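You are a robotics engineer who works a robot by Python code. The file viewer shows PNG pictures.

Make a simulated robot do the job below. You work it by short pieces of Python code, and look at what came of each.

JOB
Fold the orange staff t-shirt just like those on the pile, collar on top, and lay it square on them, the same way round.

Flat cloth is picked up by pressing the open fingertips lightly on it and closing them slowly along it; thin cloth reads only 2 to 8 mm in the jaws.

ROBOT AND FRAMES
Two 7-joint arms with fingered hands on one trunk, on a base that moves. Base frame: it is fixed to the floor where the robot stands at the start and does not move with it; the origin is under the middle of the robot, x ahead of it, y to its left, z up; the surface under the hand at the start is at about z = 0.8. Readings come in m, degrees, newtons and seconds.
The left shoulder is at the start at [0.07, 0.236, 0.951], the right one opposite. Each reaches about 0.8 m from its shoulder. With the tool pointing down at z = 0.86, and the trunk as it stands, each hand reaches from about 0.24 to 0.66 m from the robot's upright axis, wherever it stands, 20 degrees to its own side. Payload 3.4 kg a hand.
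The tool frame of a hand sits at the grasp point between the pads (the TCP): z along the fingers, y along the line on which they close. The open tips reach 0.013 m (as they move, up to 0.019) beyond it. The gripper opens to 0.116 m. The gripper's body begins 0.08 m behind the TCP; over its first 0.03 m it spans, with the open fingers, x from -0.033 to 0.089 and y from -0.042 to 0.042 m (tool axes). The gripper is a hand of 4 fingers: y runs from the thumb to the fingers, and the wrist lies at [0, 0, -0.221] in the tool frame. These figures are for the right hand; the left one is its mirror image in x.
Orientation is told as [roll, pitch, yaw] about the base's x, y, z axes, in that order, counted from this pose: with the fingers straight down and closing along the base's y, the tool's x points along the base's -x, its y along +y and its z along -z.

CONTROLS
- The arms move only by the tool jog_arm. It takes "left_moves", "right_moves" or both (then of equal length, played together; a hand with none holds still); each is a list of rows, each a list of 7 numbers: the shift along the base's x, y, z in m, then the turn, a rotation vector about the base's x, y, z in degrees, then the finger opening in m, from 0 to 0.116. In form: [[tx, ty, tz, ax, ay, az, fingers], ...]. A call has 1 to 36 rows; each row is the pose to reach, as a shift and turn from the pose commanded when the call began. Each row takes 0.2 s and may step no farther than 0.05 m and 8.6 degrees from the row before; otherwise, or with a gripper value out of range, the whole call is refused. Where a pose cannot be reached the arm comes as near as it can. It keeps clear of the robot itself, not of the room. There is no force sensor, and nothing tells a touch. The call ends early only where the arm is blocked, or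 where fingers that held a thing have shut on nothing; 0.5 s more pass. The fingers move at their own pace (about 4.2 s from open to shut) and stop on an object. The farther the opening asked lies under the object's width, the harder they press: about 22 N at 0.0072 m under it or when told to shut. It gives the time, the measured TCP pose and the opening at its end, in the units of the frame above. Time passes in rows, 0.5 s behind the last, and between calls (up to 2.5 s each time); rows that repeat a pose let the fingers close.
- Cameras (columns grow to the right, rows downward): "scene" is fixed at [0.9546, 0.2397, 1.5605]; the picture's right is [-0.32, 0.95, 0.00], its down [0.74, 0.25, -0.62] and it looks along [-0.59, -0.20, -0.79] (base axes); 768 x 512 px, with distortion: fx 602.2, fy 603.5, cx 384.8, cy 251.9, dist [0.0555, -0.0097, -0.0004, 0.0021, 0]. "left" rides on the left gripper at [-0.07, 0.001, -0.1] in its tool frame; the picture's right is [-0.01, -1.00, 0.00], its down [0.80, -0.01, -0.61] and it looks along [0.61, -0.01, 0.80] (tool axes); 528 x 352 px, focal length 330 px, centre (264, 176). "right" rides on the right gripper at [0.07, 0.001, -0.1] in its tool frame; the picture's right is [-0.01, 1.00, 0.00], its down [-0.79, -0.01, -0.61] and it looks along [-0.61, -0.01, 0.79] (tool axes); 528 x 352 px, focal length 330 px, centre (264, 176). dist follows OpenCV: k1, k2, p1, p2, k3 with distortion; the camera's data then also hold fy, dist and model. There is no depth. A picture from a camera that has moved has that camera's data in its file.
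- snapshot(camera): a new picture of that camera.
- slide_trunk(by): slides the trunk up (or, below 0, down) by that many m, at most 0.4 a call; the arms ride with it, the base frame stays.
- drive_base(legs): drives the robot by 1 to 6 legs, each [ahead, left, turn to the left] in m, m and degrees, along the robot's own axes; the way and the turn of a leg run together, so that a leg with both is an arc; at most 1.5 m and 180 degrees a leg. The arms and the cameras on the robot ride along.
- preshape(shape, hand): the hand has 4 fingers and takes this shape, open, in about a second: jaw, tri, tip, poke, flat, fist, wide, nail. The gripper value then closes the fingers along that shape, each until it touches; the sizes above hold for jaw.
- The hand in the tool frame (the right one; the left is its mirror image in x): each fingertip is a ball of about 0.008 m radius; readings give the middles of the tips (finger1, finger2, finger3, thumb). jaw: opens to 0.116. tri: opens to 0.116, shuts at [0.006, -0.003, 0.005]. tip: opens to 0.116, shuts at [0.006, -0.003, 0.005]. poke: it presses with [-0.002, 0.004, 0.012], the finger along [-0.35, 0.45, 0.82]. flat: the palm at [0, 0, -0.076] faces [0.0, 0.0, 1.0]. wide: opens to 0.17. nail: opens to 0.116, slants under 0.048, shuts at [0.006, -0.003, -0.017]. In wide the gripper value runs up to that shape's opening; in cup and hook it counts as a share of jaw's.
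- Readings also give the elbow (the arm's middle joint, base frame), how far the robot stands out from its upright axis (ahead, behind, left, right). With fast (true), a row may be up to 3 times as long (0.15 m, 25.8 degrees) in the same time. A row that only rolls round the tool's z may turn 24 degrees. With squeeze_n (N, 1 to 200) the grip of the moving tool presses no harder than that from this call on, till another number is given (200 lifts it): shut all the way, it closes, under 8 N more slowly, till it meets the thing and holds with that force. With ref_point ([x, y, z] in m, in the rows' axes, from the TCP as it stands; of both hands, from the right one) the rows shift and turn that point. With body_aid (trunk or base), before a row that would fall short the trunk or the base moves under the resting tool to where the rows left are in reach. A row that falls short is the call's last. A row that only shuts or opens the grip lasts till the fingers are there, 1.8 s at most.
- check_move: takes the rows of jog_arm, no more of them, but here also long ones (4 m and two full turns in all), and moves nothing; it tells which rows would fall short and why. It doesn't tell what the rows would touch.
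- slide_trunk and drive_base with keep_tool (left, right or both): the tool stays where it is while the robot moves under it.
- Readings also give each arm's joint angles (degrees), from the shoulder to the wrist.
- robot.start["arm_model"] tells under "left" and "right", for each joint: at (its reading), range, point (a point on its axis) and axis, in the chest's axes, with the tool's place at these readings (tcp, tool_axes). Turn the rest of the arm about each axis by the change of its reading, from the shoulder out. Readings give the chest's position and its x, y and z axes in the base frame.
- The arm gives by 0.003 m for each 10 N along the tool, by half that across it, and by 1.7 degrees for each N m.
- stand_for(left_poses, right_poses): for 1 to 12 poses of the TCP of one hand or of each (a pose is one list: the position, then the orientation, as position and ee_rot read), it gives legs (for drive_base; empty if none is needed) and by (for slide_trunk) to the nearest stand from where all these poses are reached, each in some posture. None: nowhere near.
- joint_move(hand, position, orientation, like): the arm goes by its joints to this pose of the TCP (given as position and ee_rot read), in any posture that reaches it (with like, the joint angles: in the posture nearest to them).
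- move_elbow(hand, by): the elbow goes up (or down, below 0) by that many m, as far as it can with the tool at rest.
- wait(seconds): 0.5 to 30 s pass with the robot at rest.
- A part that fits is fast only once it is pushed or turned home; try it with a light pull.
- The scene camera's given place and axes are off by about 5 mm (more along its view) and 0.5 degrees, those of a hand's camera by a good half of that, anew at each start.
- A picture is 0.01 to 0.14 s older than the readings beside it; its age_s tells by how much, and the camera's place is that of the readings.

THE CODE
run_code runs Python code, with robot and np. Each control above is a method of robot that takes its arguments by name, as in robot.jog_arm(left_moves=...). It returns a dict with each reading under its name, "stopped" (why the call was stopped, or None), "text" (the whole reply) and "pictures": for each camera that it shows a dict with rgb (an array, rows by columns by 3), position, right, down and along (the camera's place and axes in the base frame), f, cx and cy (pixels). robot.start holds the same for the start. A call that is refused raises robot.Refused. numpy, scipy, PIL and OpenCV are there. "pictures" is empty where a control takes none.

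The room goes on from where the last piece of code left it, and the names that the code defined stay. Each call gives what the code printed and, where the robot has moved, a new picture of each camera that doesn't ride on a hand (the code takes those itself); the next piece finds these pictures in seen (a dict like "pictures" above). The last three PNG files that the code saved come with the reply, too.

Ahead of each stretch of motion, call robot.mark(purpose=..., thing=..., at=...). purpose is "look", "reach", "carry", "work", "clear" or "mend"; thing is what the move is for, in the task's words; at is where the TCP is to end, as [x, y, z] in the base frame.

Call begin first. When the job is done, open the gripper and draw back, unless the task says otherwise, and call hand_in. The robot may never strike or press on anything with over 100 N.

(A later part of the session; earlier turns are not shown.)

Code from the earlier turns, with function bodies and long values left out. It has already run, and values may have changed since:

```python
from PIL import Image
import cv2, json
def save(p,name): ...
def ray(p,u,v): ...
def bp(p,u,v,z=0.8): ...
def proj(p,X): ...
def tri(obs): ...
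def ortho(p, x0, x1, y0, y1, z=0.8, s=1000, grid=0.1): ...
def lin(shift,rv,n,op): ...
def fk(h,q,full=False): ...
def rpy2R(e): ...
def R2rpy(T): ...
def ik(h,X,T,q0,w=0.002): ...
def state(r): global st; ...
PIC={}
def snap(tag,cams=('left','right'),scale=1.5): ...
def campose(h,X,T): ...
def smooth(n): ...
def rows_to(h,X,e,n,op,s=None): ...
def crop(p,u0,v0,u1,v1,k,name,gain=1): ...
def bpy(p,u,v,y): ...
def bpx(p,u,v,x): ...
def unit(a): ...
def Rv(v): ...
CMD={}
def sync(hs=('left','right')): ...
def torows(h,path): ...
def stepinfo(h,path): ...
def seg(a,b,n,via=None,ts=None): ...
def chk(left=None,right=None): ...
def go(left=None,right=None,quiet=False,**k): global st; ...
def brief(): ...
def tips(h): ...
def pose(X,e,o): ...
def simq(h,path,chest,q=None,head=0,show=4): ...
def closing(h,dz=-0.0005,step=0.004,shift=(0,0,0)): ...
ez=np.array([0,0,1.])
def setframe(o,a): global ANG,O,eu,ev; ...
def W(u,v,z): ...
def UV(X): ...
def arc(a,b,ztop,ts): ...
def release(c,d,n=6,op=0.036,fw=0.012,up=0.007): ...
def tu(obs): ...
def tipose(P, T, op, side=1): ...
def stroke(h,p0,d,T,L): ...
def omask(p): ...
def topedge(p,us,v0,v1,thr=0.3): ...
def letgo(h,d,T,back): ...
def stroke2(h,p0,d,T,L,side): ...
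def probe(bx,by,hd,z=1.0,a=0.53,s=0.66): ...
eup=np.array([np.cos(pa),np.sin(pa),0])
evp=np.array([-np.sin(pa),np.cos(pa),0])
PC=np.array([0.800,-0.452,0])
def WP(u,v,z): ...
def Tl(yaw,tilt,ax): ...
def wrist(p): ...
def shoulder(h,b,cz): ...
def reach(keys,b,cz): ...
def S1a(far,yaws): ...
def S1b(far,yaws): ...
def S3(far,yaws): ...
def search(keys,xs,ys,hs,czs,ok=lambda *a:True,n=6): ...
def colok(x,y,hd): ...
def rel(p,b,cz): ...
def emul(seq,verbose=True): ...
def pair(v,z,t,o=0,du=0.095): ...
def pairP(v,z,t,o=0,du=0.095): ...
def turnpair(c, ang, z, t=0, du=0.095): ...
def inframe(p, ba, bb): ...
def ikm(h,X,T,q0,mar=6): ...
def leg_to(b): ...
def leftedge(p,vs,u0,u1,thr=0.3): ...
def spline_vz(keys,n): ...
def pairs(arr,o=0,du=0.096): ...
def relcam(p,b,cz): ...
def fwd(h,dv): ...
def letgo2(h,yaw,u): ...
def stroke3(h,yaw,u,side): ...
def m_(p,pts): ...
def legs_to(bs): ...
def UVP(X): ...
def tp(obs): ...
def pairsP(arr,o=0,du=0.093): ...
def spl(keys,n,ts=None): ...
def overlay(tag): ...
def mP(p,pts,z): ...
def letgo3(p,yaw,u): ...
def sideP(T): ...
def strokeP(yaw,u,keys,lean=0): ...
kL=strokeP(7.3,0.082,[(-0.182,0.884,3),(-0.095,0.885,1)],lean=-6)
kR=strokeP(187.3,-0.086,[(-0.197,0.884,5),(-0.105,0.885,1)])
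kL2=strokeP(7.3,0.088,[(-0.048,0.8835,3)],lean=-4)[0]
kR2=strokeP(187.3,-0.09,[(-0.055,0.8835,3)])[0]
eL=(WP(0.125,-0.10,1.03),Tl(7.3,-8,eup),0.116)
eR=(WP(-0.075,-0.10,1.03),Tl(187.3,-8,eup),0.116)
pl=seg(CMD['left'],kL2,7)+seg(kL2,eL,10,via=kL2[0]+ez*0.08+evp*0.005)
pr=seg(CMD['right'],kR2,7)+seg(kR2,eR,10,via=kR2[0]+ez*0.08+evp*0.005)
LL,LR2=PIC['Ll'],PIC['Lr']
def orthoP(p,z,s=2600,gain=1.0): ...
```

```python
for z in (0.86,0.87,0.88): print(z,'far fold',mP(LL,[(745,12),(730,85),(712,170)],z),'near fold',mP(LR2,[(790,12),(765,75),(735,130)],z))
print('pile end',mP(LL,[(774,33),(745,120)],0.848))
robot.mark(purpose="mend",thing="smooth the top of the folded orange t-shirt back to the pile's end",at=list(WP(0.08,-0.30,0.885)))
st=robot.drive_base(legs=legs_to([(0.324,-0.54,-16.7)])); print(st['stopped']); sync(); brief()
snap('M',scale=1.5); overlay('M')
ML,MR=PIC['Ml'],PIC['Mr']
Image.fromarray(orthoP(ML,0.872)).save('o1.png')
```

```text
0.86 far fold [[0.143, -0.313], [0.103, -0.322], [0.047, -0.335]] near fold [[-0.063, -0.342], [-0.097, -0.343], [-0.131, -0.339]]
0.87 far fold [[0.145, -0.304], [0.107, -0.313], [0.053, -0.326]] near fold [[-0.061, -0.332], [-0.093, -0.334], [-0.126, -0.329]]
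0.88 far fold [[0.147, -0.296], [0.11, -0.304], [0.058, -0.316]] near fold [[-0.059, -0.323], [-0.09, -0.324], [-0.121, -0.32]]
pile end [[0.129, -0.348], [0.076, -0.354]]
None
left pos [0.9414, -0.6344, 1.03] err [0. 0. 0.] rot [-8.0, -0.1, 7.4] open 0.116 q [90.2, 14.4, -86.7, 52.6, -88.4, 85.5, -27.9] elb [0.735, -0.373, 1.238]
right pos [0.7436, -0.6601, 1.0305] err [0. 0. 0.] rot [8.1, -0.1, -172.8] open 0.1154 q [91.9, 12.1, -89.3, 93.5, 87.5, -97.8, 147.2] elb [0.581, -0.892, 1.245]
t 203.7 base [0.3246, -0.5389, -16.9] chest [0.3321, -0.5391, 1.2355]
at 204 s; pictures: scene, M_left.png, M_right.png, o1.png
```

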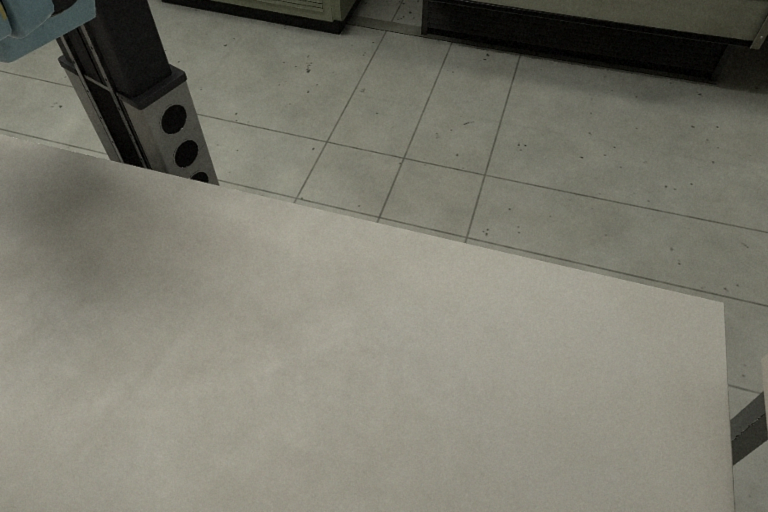

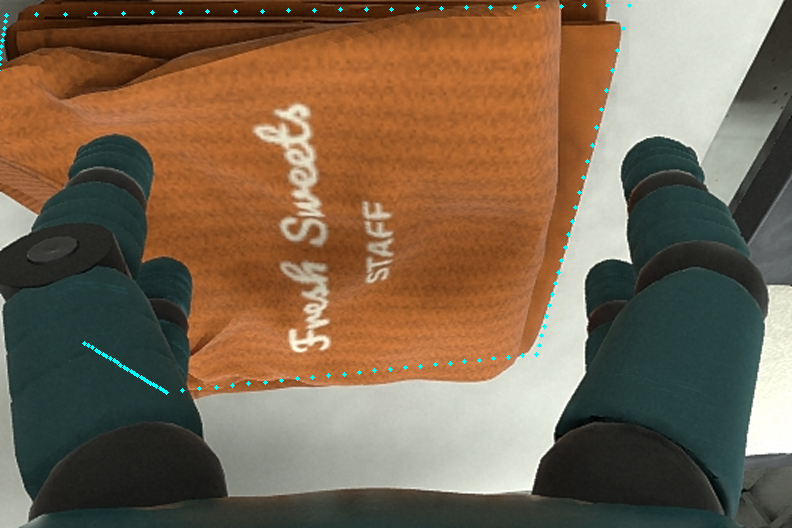

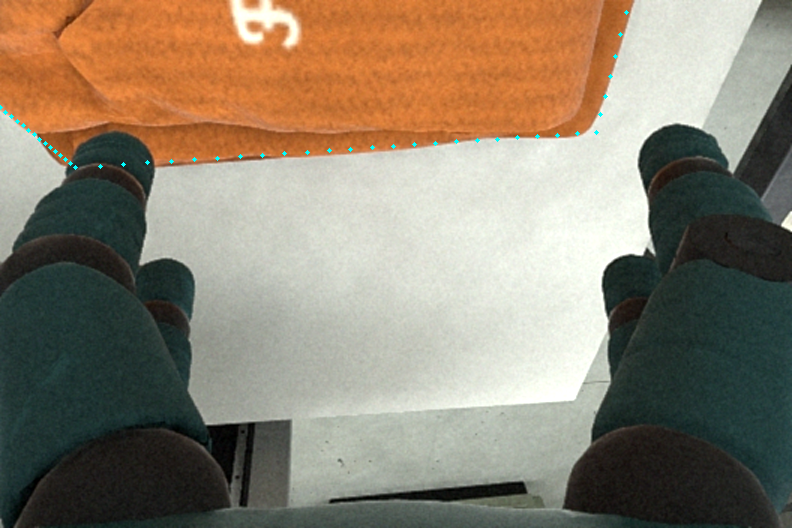

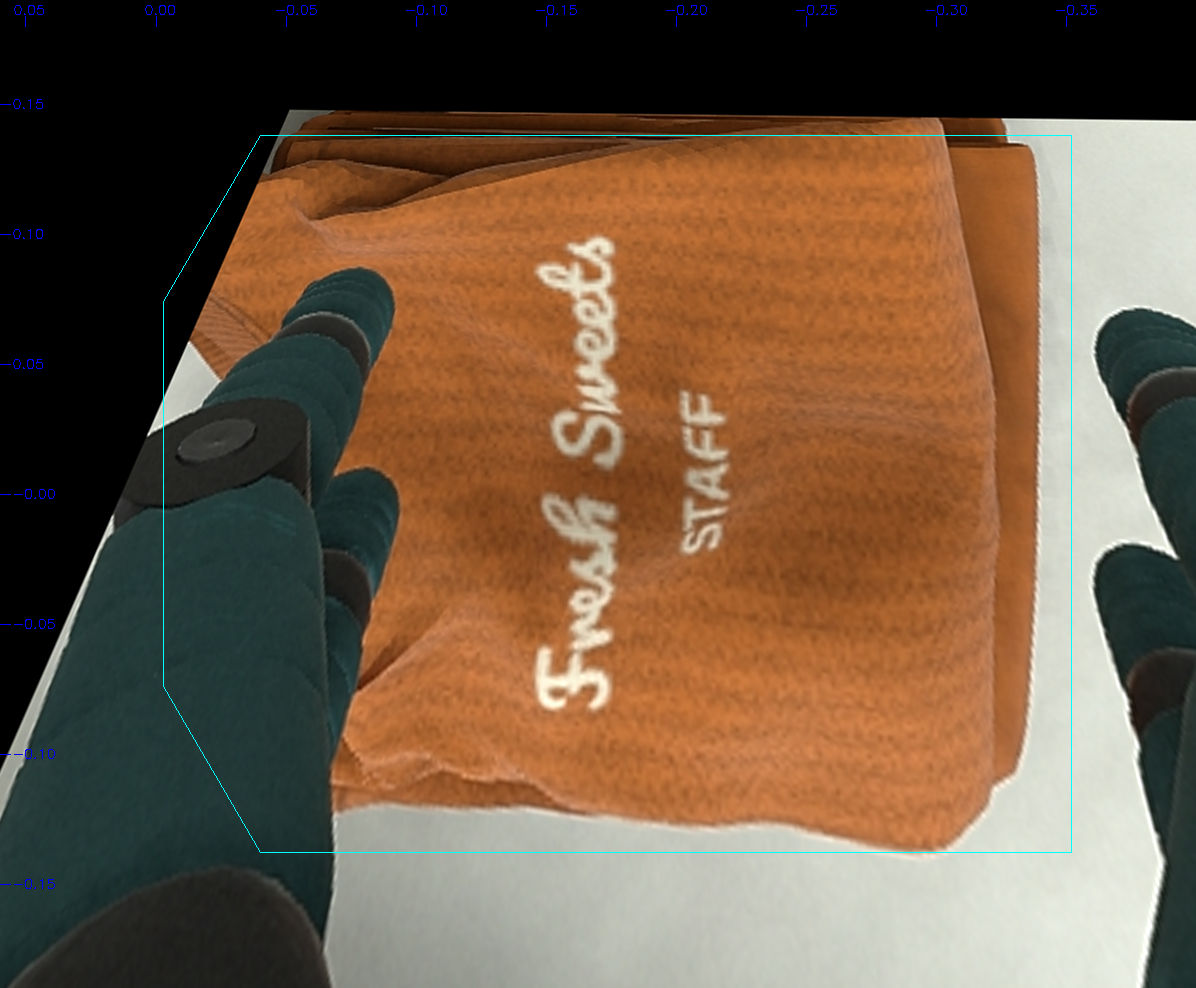

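```python
op=0.08
def strokeB(yaw,u,keys,lean=0):
    out=[]
    for v,z,t in keys:
        T=Rv(evp*lean)@Tl(yaw,t,eup); out.append(tipose(WP(u,v,z),T,op,-sideP(T)))
    return out
kL=strokeB(7.3,0.083,[(-0.232,0.8805,-24),(-0.292,0.8795,-30)],lean=-4); kR=strokeB(187.3,-0.083,[(-0.24,0.8815,-20),(-0.285,0.8805,-22)])
pl=seg(CMD['left'],kL[0],11,via=kL[0][0]+ez*0.06)+seg(kL[0],kL[1],10); pr=seg(CMD['right'],kR[0],11,via=kR[0][0]+ez*0.06)+seg(kR[0],kR[1],10)
print(reach({'left':kL,'right':kR},st['robot x, y, heading'],1.236))
if chk(pl,pr):
    go(pl,pr); snap('N',scale=1.5); overlay('N')
```

```text
[0.535, 0.561, 0.454, 0.451]
left 21 max step 0.019 m 1.9 deg
right 21 max step 0.019 m 1.4 deg
every row is in reach
left fingertips at the last pose, as now bent (base frame): [[0.937, -0.714, 0.871], [0.899, -0.719, 0.869], [0.909, -0.833, 0.935], [0.947, -0.829, 0.938]]
right fingertips at the last pose, as now bent (base frame): [[0.786, -0.849, 0.923], [0.748, -0.854, 0.924], [0.733, -0.733, 0.874], [0.77, -0.728, 0.874]]
left pos [0.9223, -0.7706, 0.9075] err [-0.1 -0.5 -0.3] rot [-29.7, -4.0, 7.5] open 0.0802 q [73.3, 2.7, -85.5, 43.8, -93.7, 52.1, -29.8] elb [0.711, -0.424, 1.158]
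right pos [0.7588, -0.788, 0.9031] err [-0.5 -0.5 -0. ] rot [21.8, 0.2, -172.6] open 0.079 q [84.1, 21.0, -104.9, 92.1, 69.1, -89.8, 140.9] elb [0.559, -0.93, 1.201]
t 208.4 base [0.3246, -0.5389, -16.9] chest [0.3318, -0.5403, 1.2351]
at 210 s; pictures: scene, N_left.png, N_right.png
```

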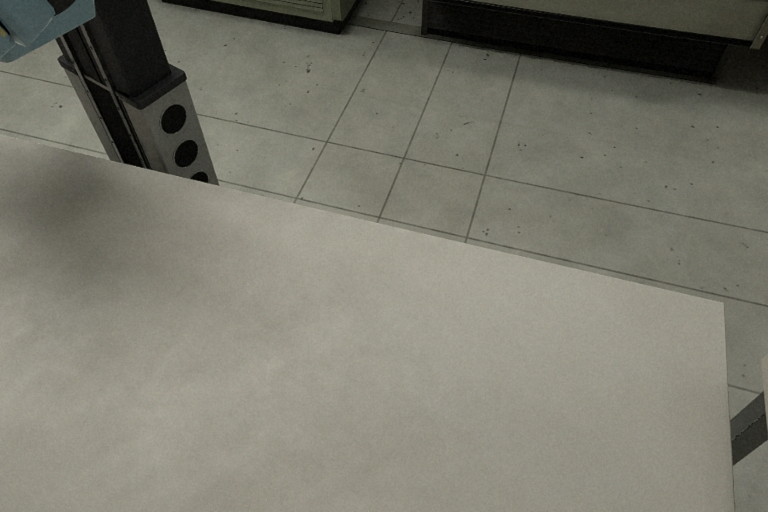

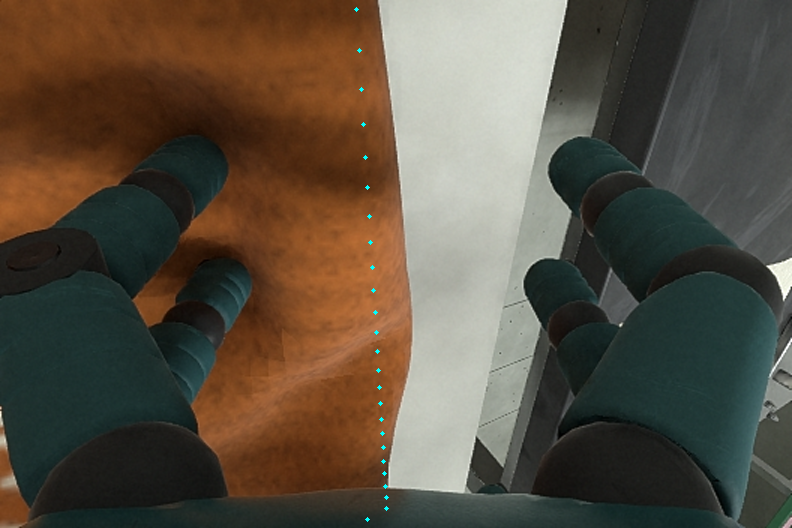

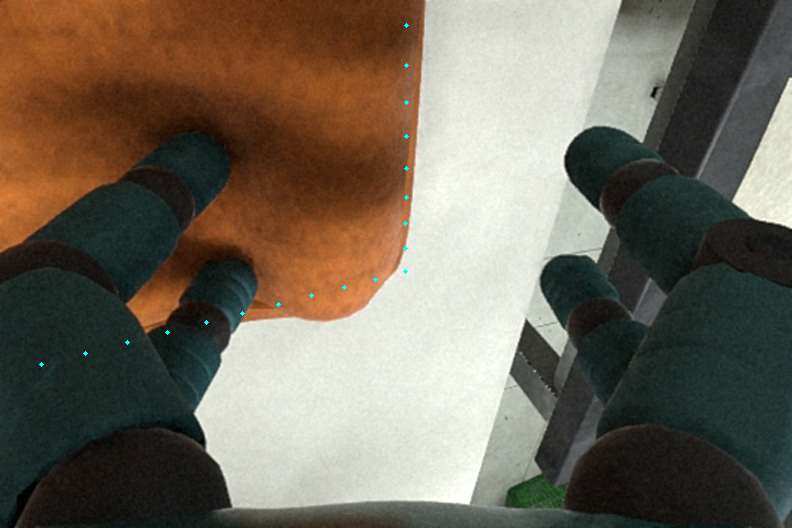

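```python
NL2,NR2=PIC['Nl'],PIC['Nr']
for z in (0.865,0.875): print(z,'L',mP(NL2,[(378,0),(402,180),(412,340),(390,480)],z),'R',mP(NR2,[(423,10),(408,170),(395,250)],z))
eL=(WP(0.125,-0.10,1.03),Tl(7.3,-8,eup),0.116); eR=(WP(-0.085,-0.09,1.0),Tl(187.3,-4,eup),0.08)
pl=seg(CMD['left'],eL,13,via=CMD['left'][0]+ez*0.12); pr=seg(CMD['right'],eR,13,via=CMD['right'][0]+ez*0.12)
if chk(pl,pr):
    go(pl,pr); snap('O',scale=1.5); overlay('O')
    OL2,OR2=PIC['Ol'],PIC['Or']
    Image.fromarray(orthoP(OL2,0.875)).save('o1.png')
```

```text
0.865 L [[0.13, -0.351], [0.076, -0.358], [0.003, -0.361], [-0.086, -0.348]] R [[-0.039, -0.35], [-0.085, -0.346], [-0.114, -0.342]]
0.875 L [[0.131, -0.346], [0.081, -0.352], [0.014, -0.355], [-0.068, -0.343]] R [[-0.038, -0.346], [-0.079, -0.342], [-0.107, -0.338]]
left 13 max step 0.032 m 2.2 deg
right 13 max step 0.032 m 1.8 deg
every row is in reach
left fingertips at the last pose, as now bent (base frame): [[0.95, -0.488, 1.018], [0.912, -0.493, 1.019], [0.924, -0.587, 1.032], [0.962, -0.582, 1.032]]
right fingertips at the last pose, as now bent (base frame): [[0.752, -0.599, 0.999], [0.714, -0.604, 0.998], [0.702, -0.508, 0.991], [0.739, -0.504, 0.992]]
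left pos [0.9367, -0.5364, 1.0297] err [ 0.  -1.1 -0.3] rot [-7.9, 0.0, 7.4] open 0.116 q [89.1, 35.0, -85.6, 73.5, -88.3, 86.4, -27.5] elb [0.731, -0.274, 1.233]
right pos [0.7268, -0.5531, 1.0001] err [-0.3 -1.   0.1] rot [4.0, 0.0, -172.6] open 0.079 q [88.2, -3.9, -90.5, 84.9, 86.3, -93.0, 154.7] elb [0.6, -0.818, 1.226]
t 214.9 base [0.3246, -0.5389, -16.9] chest [0.3324, -0.5393, 1.235]
at 215 s; pictures: scene, O_left.png, O_right.png, o1.png
```

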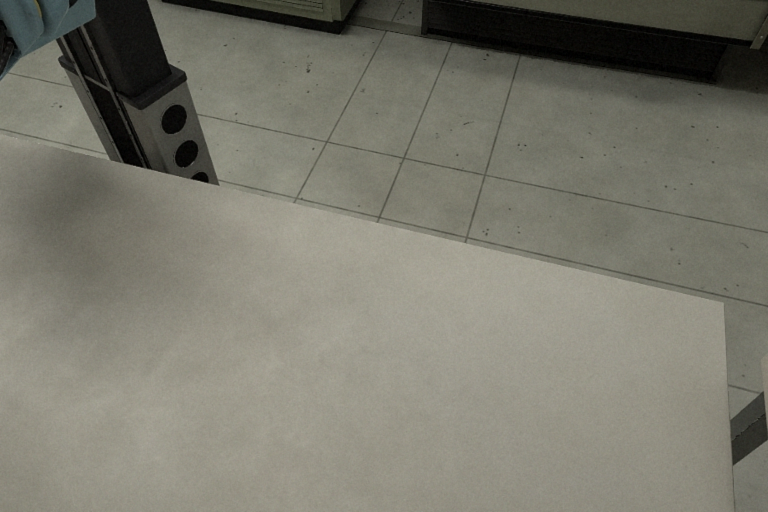

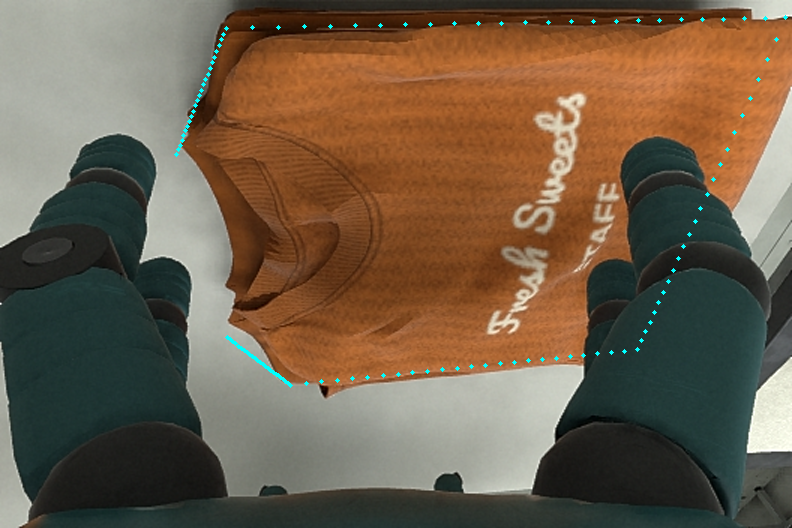

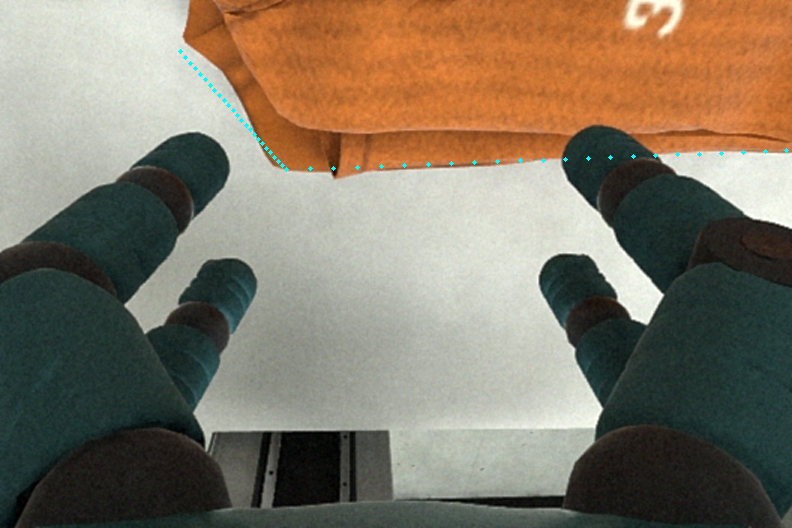

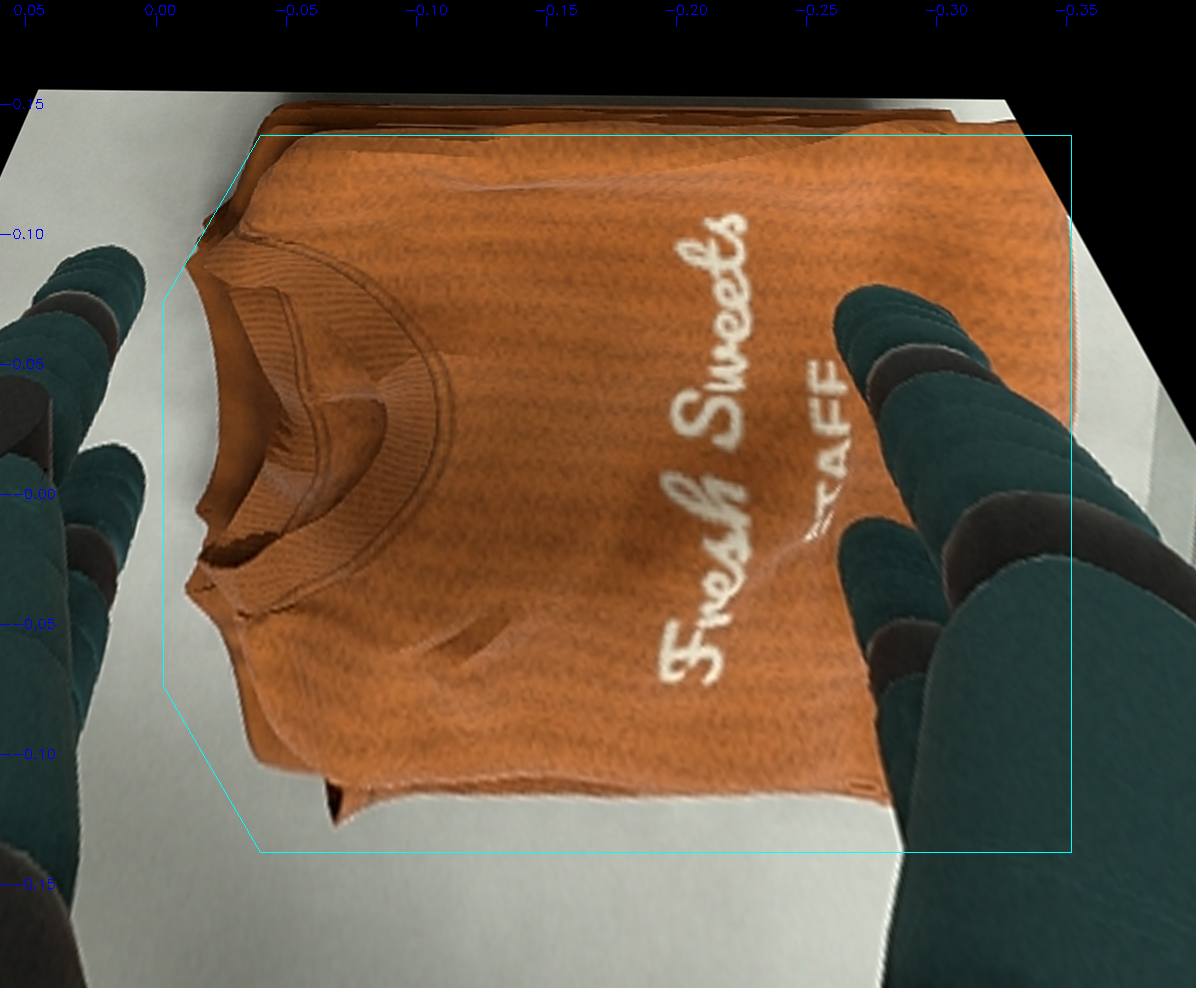

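```python
print('F',tp([(OL2,507/1.5,328/1.5),(OR2,655/1.5,27/1.5)]))
print('hem corner',tp([(OL2,325/1.5,398/1.5),(OR2,335/1.5,178/1.5)]))
print('near neck',tp([(OL2,268/1.5,330/1.5),(OR2,226/1.5,14/1.5)]))
for z in (0.865,0.875): print(z,'top near edge',mP(OR2,[(250,65),(292,127),(400,132),(540,128),(700,130),(790,143)],z),'far edge',mP(OL2,[(217,100),(245,45),(400,35),(650,22),(785,20)],z),'tips',mP(OL2,[(187,143),(233,308)],z))
print('lower near edge',mP(OR2,[(400,170),(540,160),(780,152)],0.856))
crop(OL2,110,0,300,280,4,'c1.png',1.1)
```

```text
F (array([-0.0635, -0.2079,  0.8798]), [[0.8, 0.3], [-1.4, -0.3]])
hem corner (array([-0.1335, -0.068 ,  0.8705]), [[-0.4, 0.0], [0.6, -0.0]])
near neck (array([-0.0573, -0.031 ,  0.8663]), [[-2.8, 0.8], [4.8, -0.6]])
0.865 top near edge [[-0.079, -0.034], [-0.108, -0.049], [-0.112, -0.101], [-0.113, -0.172], [-0.117, -0.257], [-0.126, -0.311]] far edge [[0.107, -0.032], [0.133, -0.05], [0.136, -0.126], [0.14, -0.258], [0.14, -0.338]] tips [[0.085, -0.012], [-0.034, -0.014]]
0.875 top near edge [[-0.076, -0.036], [-0.104, -0.05], [-0.108, -0.101], [-0.109, -0.168], [-0.113, -0.25], [-0.121, -0.301]] far edge [[0.111, -0.034], [0.136, -0.051], [0.139, -0.124], [0.142, -0.252], [0.142, -0.328]] tips [[0.089, -0.014], [-0.025, -0.016]]
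lower near edge [[-0.138, -0.102], [-0.135, -0.179], [-0.136, -0.316]]
at 215 s; pictures: c1.png
```

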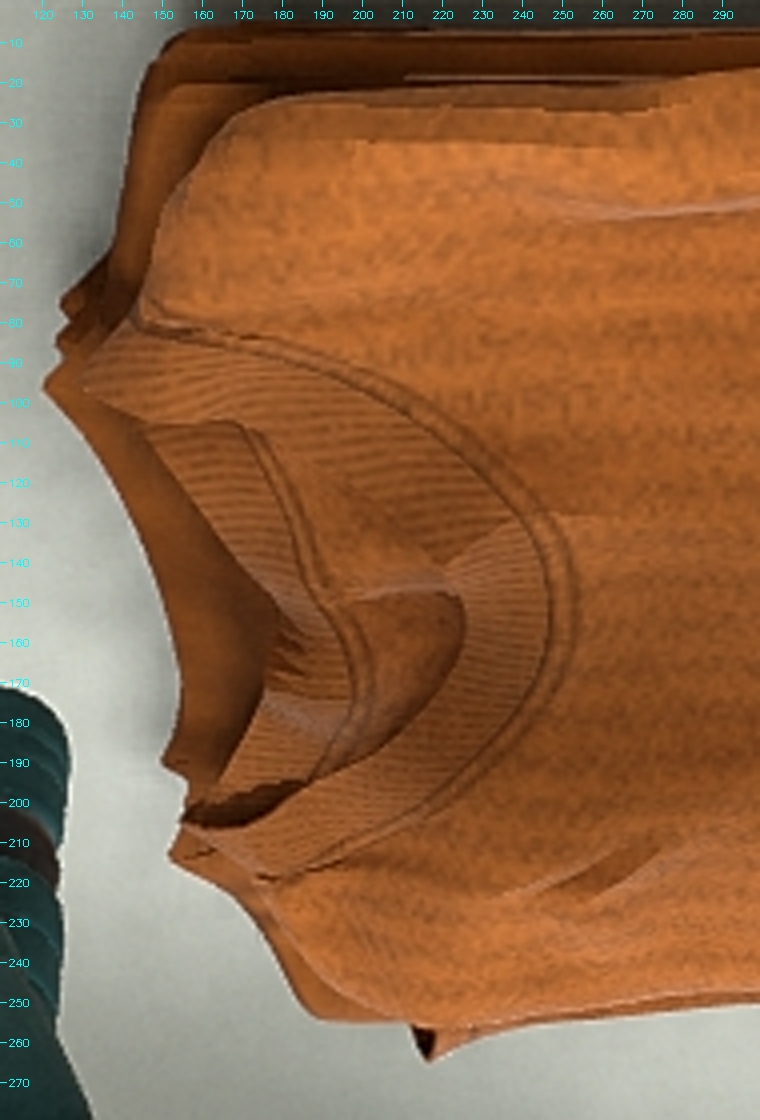

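```python
T=Tl(187.3,-2,eup)
s0=(WP(-0.072,-0.092,0.8815),T,0.05); s1=(WP(-0.100,-0.083,0.8805),T,0.05); s2=(WP(-0.095,-0.09,1.0),Tl(187.3,-4,eup),0.09)
pr=seg(CMD['right'],s0,9,via=s0[0]+ez*0.05)+seg(s0,s1,7)
up=seg(s1,s2,8); up=[(a,b,0.05 if i<3 else o) for i,(a,b,o) in enumerate(up)]
pr+=up
if chk(right=pr):
    robot.mark(purpose="work",thing="spread the near shoulder of the folded orange t-shirt square with the pile",at=list(s1[0]))
    go(right=pr); snap('P',scale=1.5); overlay('P')
    PL2,PR2=PIC['Pl'],PIC['Pr']
    Image.fromarray(orthoP(PL2,0.872)).save('o1.png')
```

```text
right 24 max step 0.019 m 0.3 deg
every row is in reach
right fingertips at the last pose, as now bent (base frame): [[0.742, -0.6, 0.998], [0.704, -0.605, 0.998], [0.692, -0.51, 0.992], [0.729, -0.505, 0.993]]
left pos [0.9367, -0.5362, 1.0298] err [ 0.  -0.9 -0.2] rot [-7.9, 0.0, 7.4] open 0.116 q [89.1, 35.0, -85.5, 73.5, -88.3, 86.4, -27.5] elb [0.731, -0.274, 1.233]
right pos [0.7171, -0.5548, 1.0] err [-0.1 -1.5  0. ] rot [3.9, -0.1, -172.5] open 0.0896 q [87.7, -2.7, -90.1, 87.9, 86.0, -93.5, 156.4] elb [0.6, -0.824, 1.224]
t 220.2 base [0.3246, -0.5389, -16.9] chest [0.3323, -0.5391, 1.2346]
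at 220 s; pictures: scene, P_left.png, P_right.png, o1.png
```

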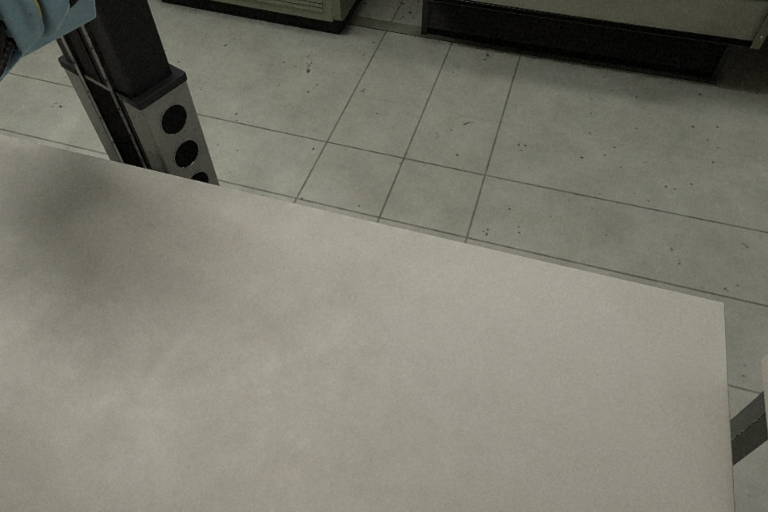

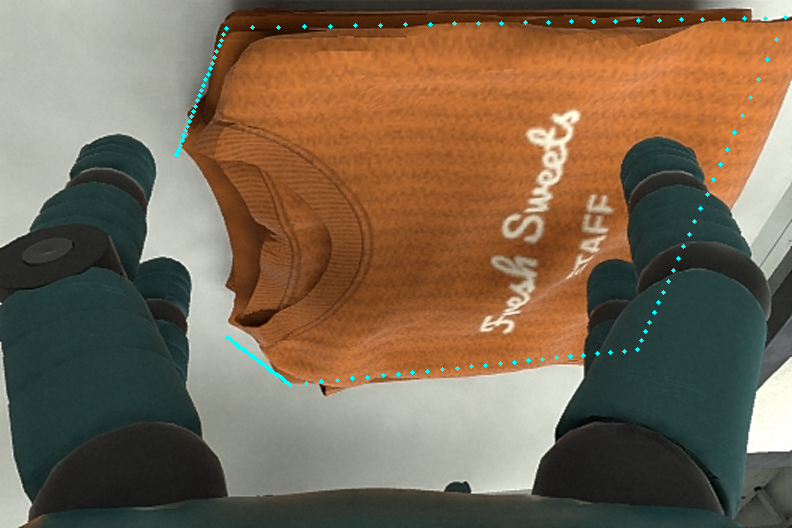

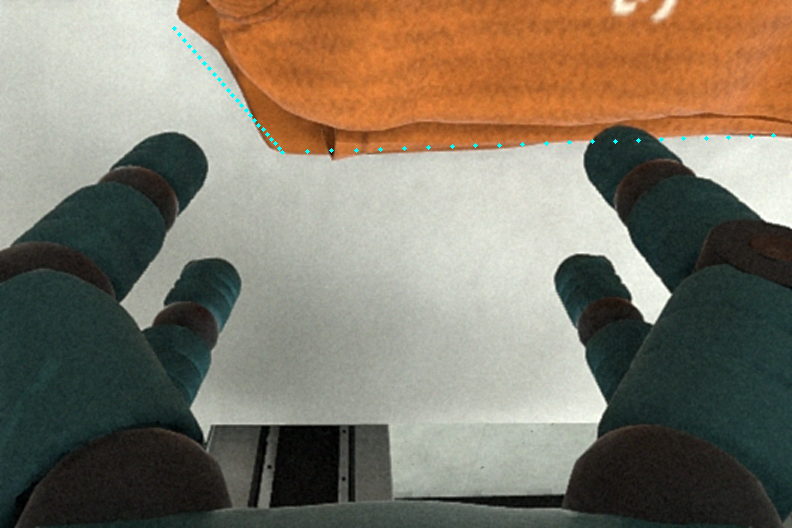

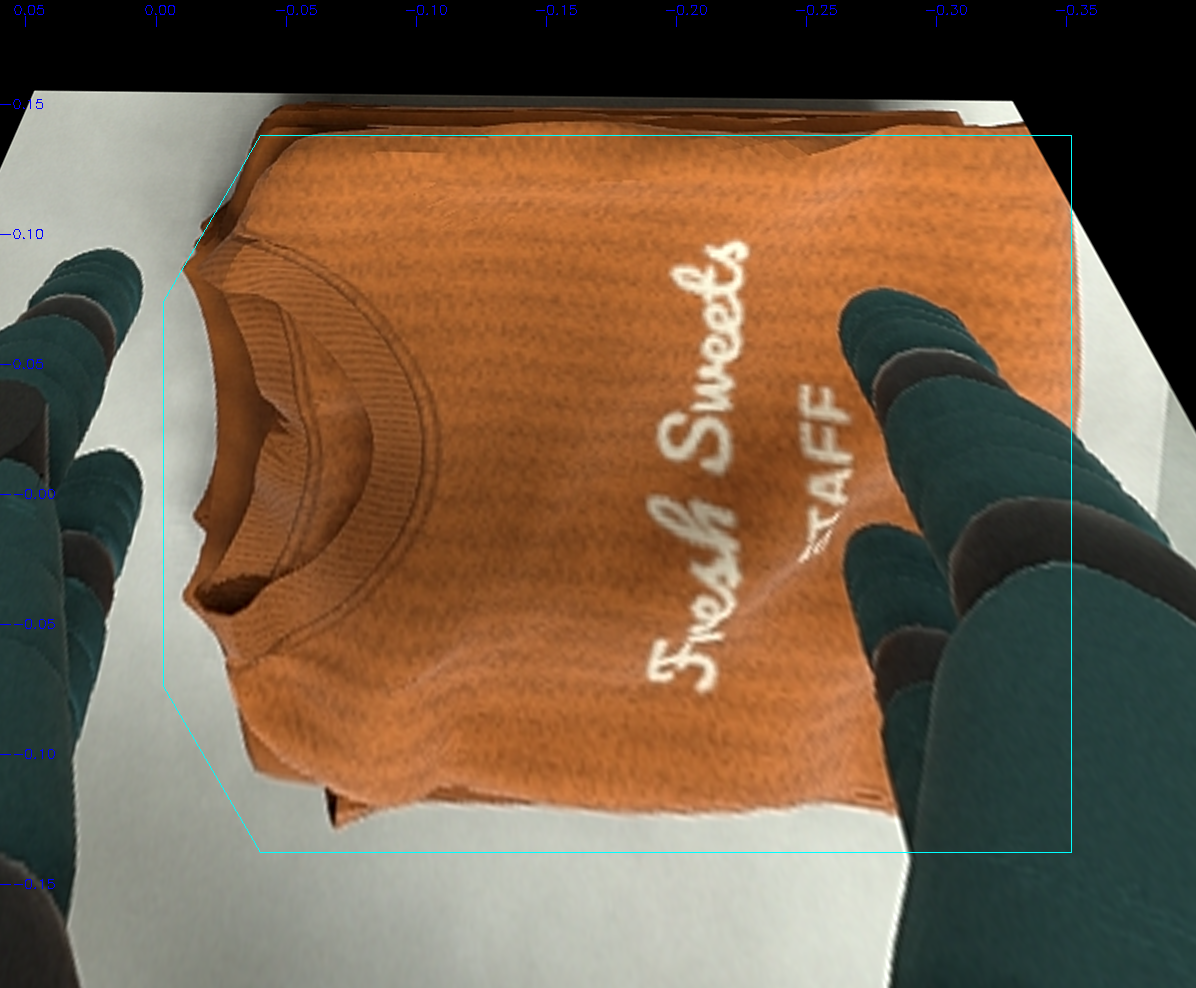

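```python
print('top near edge',mP(PR2,[(330,127),(450,122),(700,115)],0.867),'pile near edge',mP(PR2,[(280,152),(450,150),(740,135)],0.85))
eL=(np.array([0.80,-0.34,1.12]),rpy2R([-5,0,15]),0.116); eR=(np.array([0.64,-0.72,1.12]),rpy2R([0,0,200]),0.116)
pl=seg(CMD['left'],eL,10); pr=seg(CMD['right'],eR,10)
if chk(pl,pr):
    robot.mark(purpose="clear",thing="the pile with the folded orange t-shirt",at=list(eR[0]))
    go(pl,pr); snap('Q',scale=1.5)
```

```text
top near edge [[-0.118, -0.067], [-0.117, -0.126], [-0.118, -0.253]] pile near edge [[-0.138, -0.039], [-0.14, -0.13], [-0.137, -0.293]]
left 10 max step 0.033 m 1.1 deg
right 10 max step 0.028 m 1.7 deg
every row is in reach
left fingertips at the last pose, as now bent (base frame): [[0.802, -0.273, 1.109], [0.765, -0.283, 1.109], [0.799, -0.411, 1.121], [0.836, -0.401, 1.121]]
right fingertips at the last pose, as now bent (base frame): [[0.676, -0.765, 1.115], [0.64, -0.777, 1.115], [0.604, -0.678, 1.115], [0.639, -0.666, 1.115]]
left pos [0.8001, -0.3412, 1.12] err [ 0.1 -1.2  0. ] rot [-5.0, 0.1, 14.9] open 0.116 q [98.1, 80.8, -78.6, 118.2, -77.7, 101.6, -19.0] elb [0.6059, -0.099, 1.251]
right pos [0.64, -0.7216, 1.1199] err [ 0.  -1.6 -0.1] rot [0.0, 0.1, -160.0] open 0.1157 q [96.5, 37.2, -75.8, 121.5, 104.0, -102.4, 139.9] elb [0.509, -0.989, 1.269]
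t 222.8 base [0.3246, -0.5389, -16.9] chest [0.3311, -0.5391, 1.2356]
at 223 s; pictures: scene, Q_left.png, Q_right.png
```

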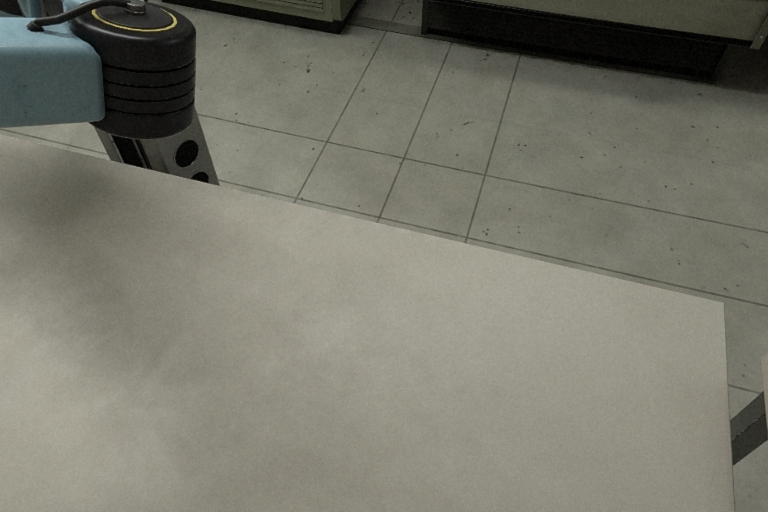

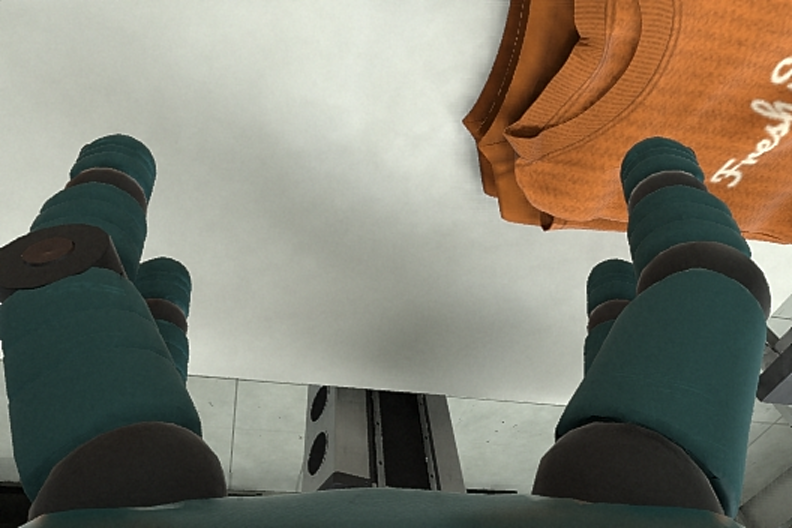

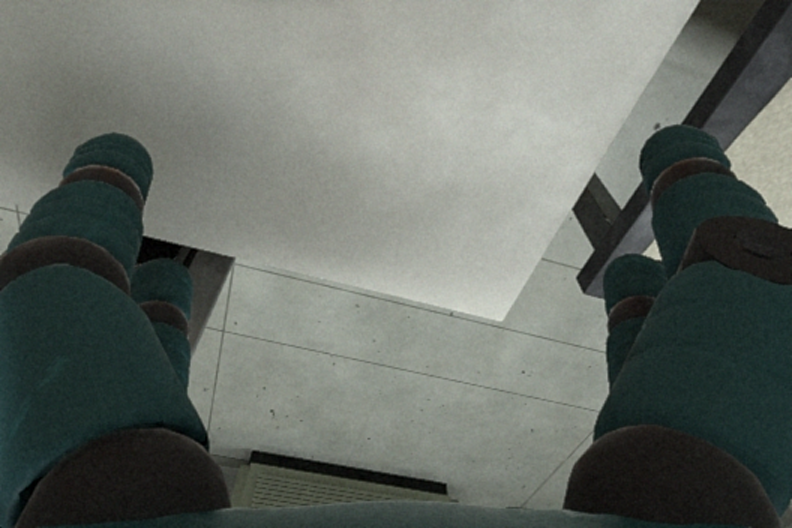

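Request:
hand_in()

```text
Handed in.
```

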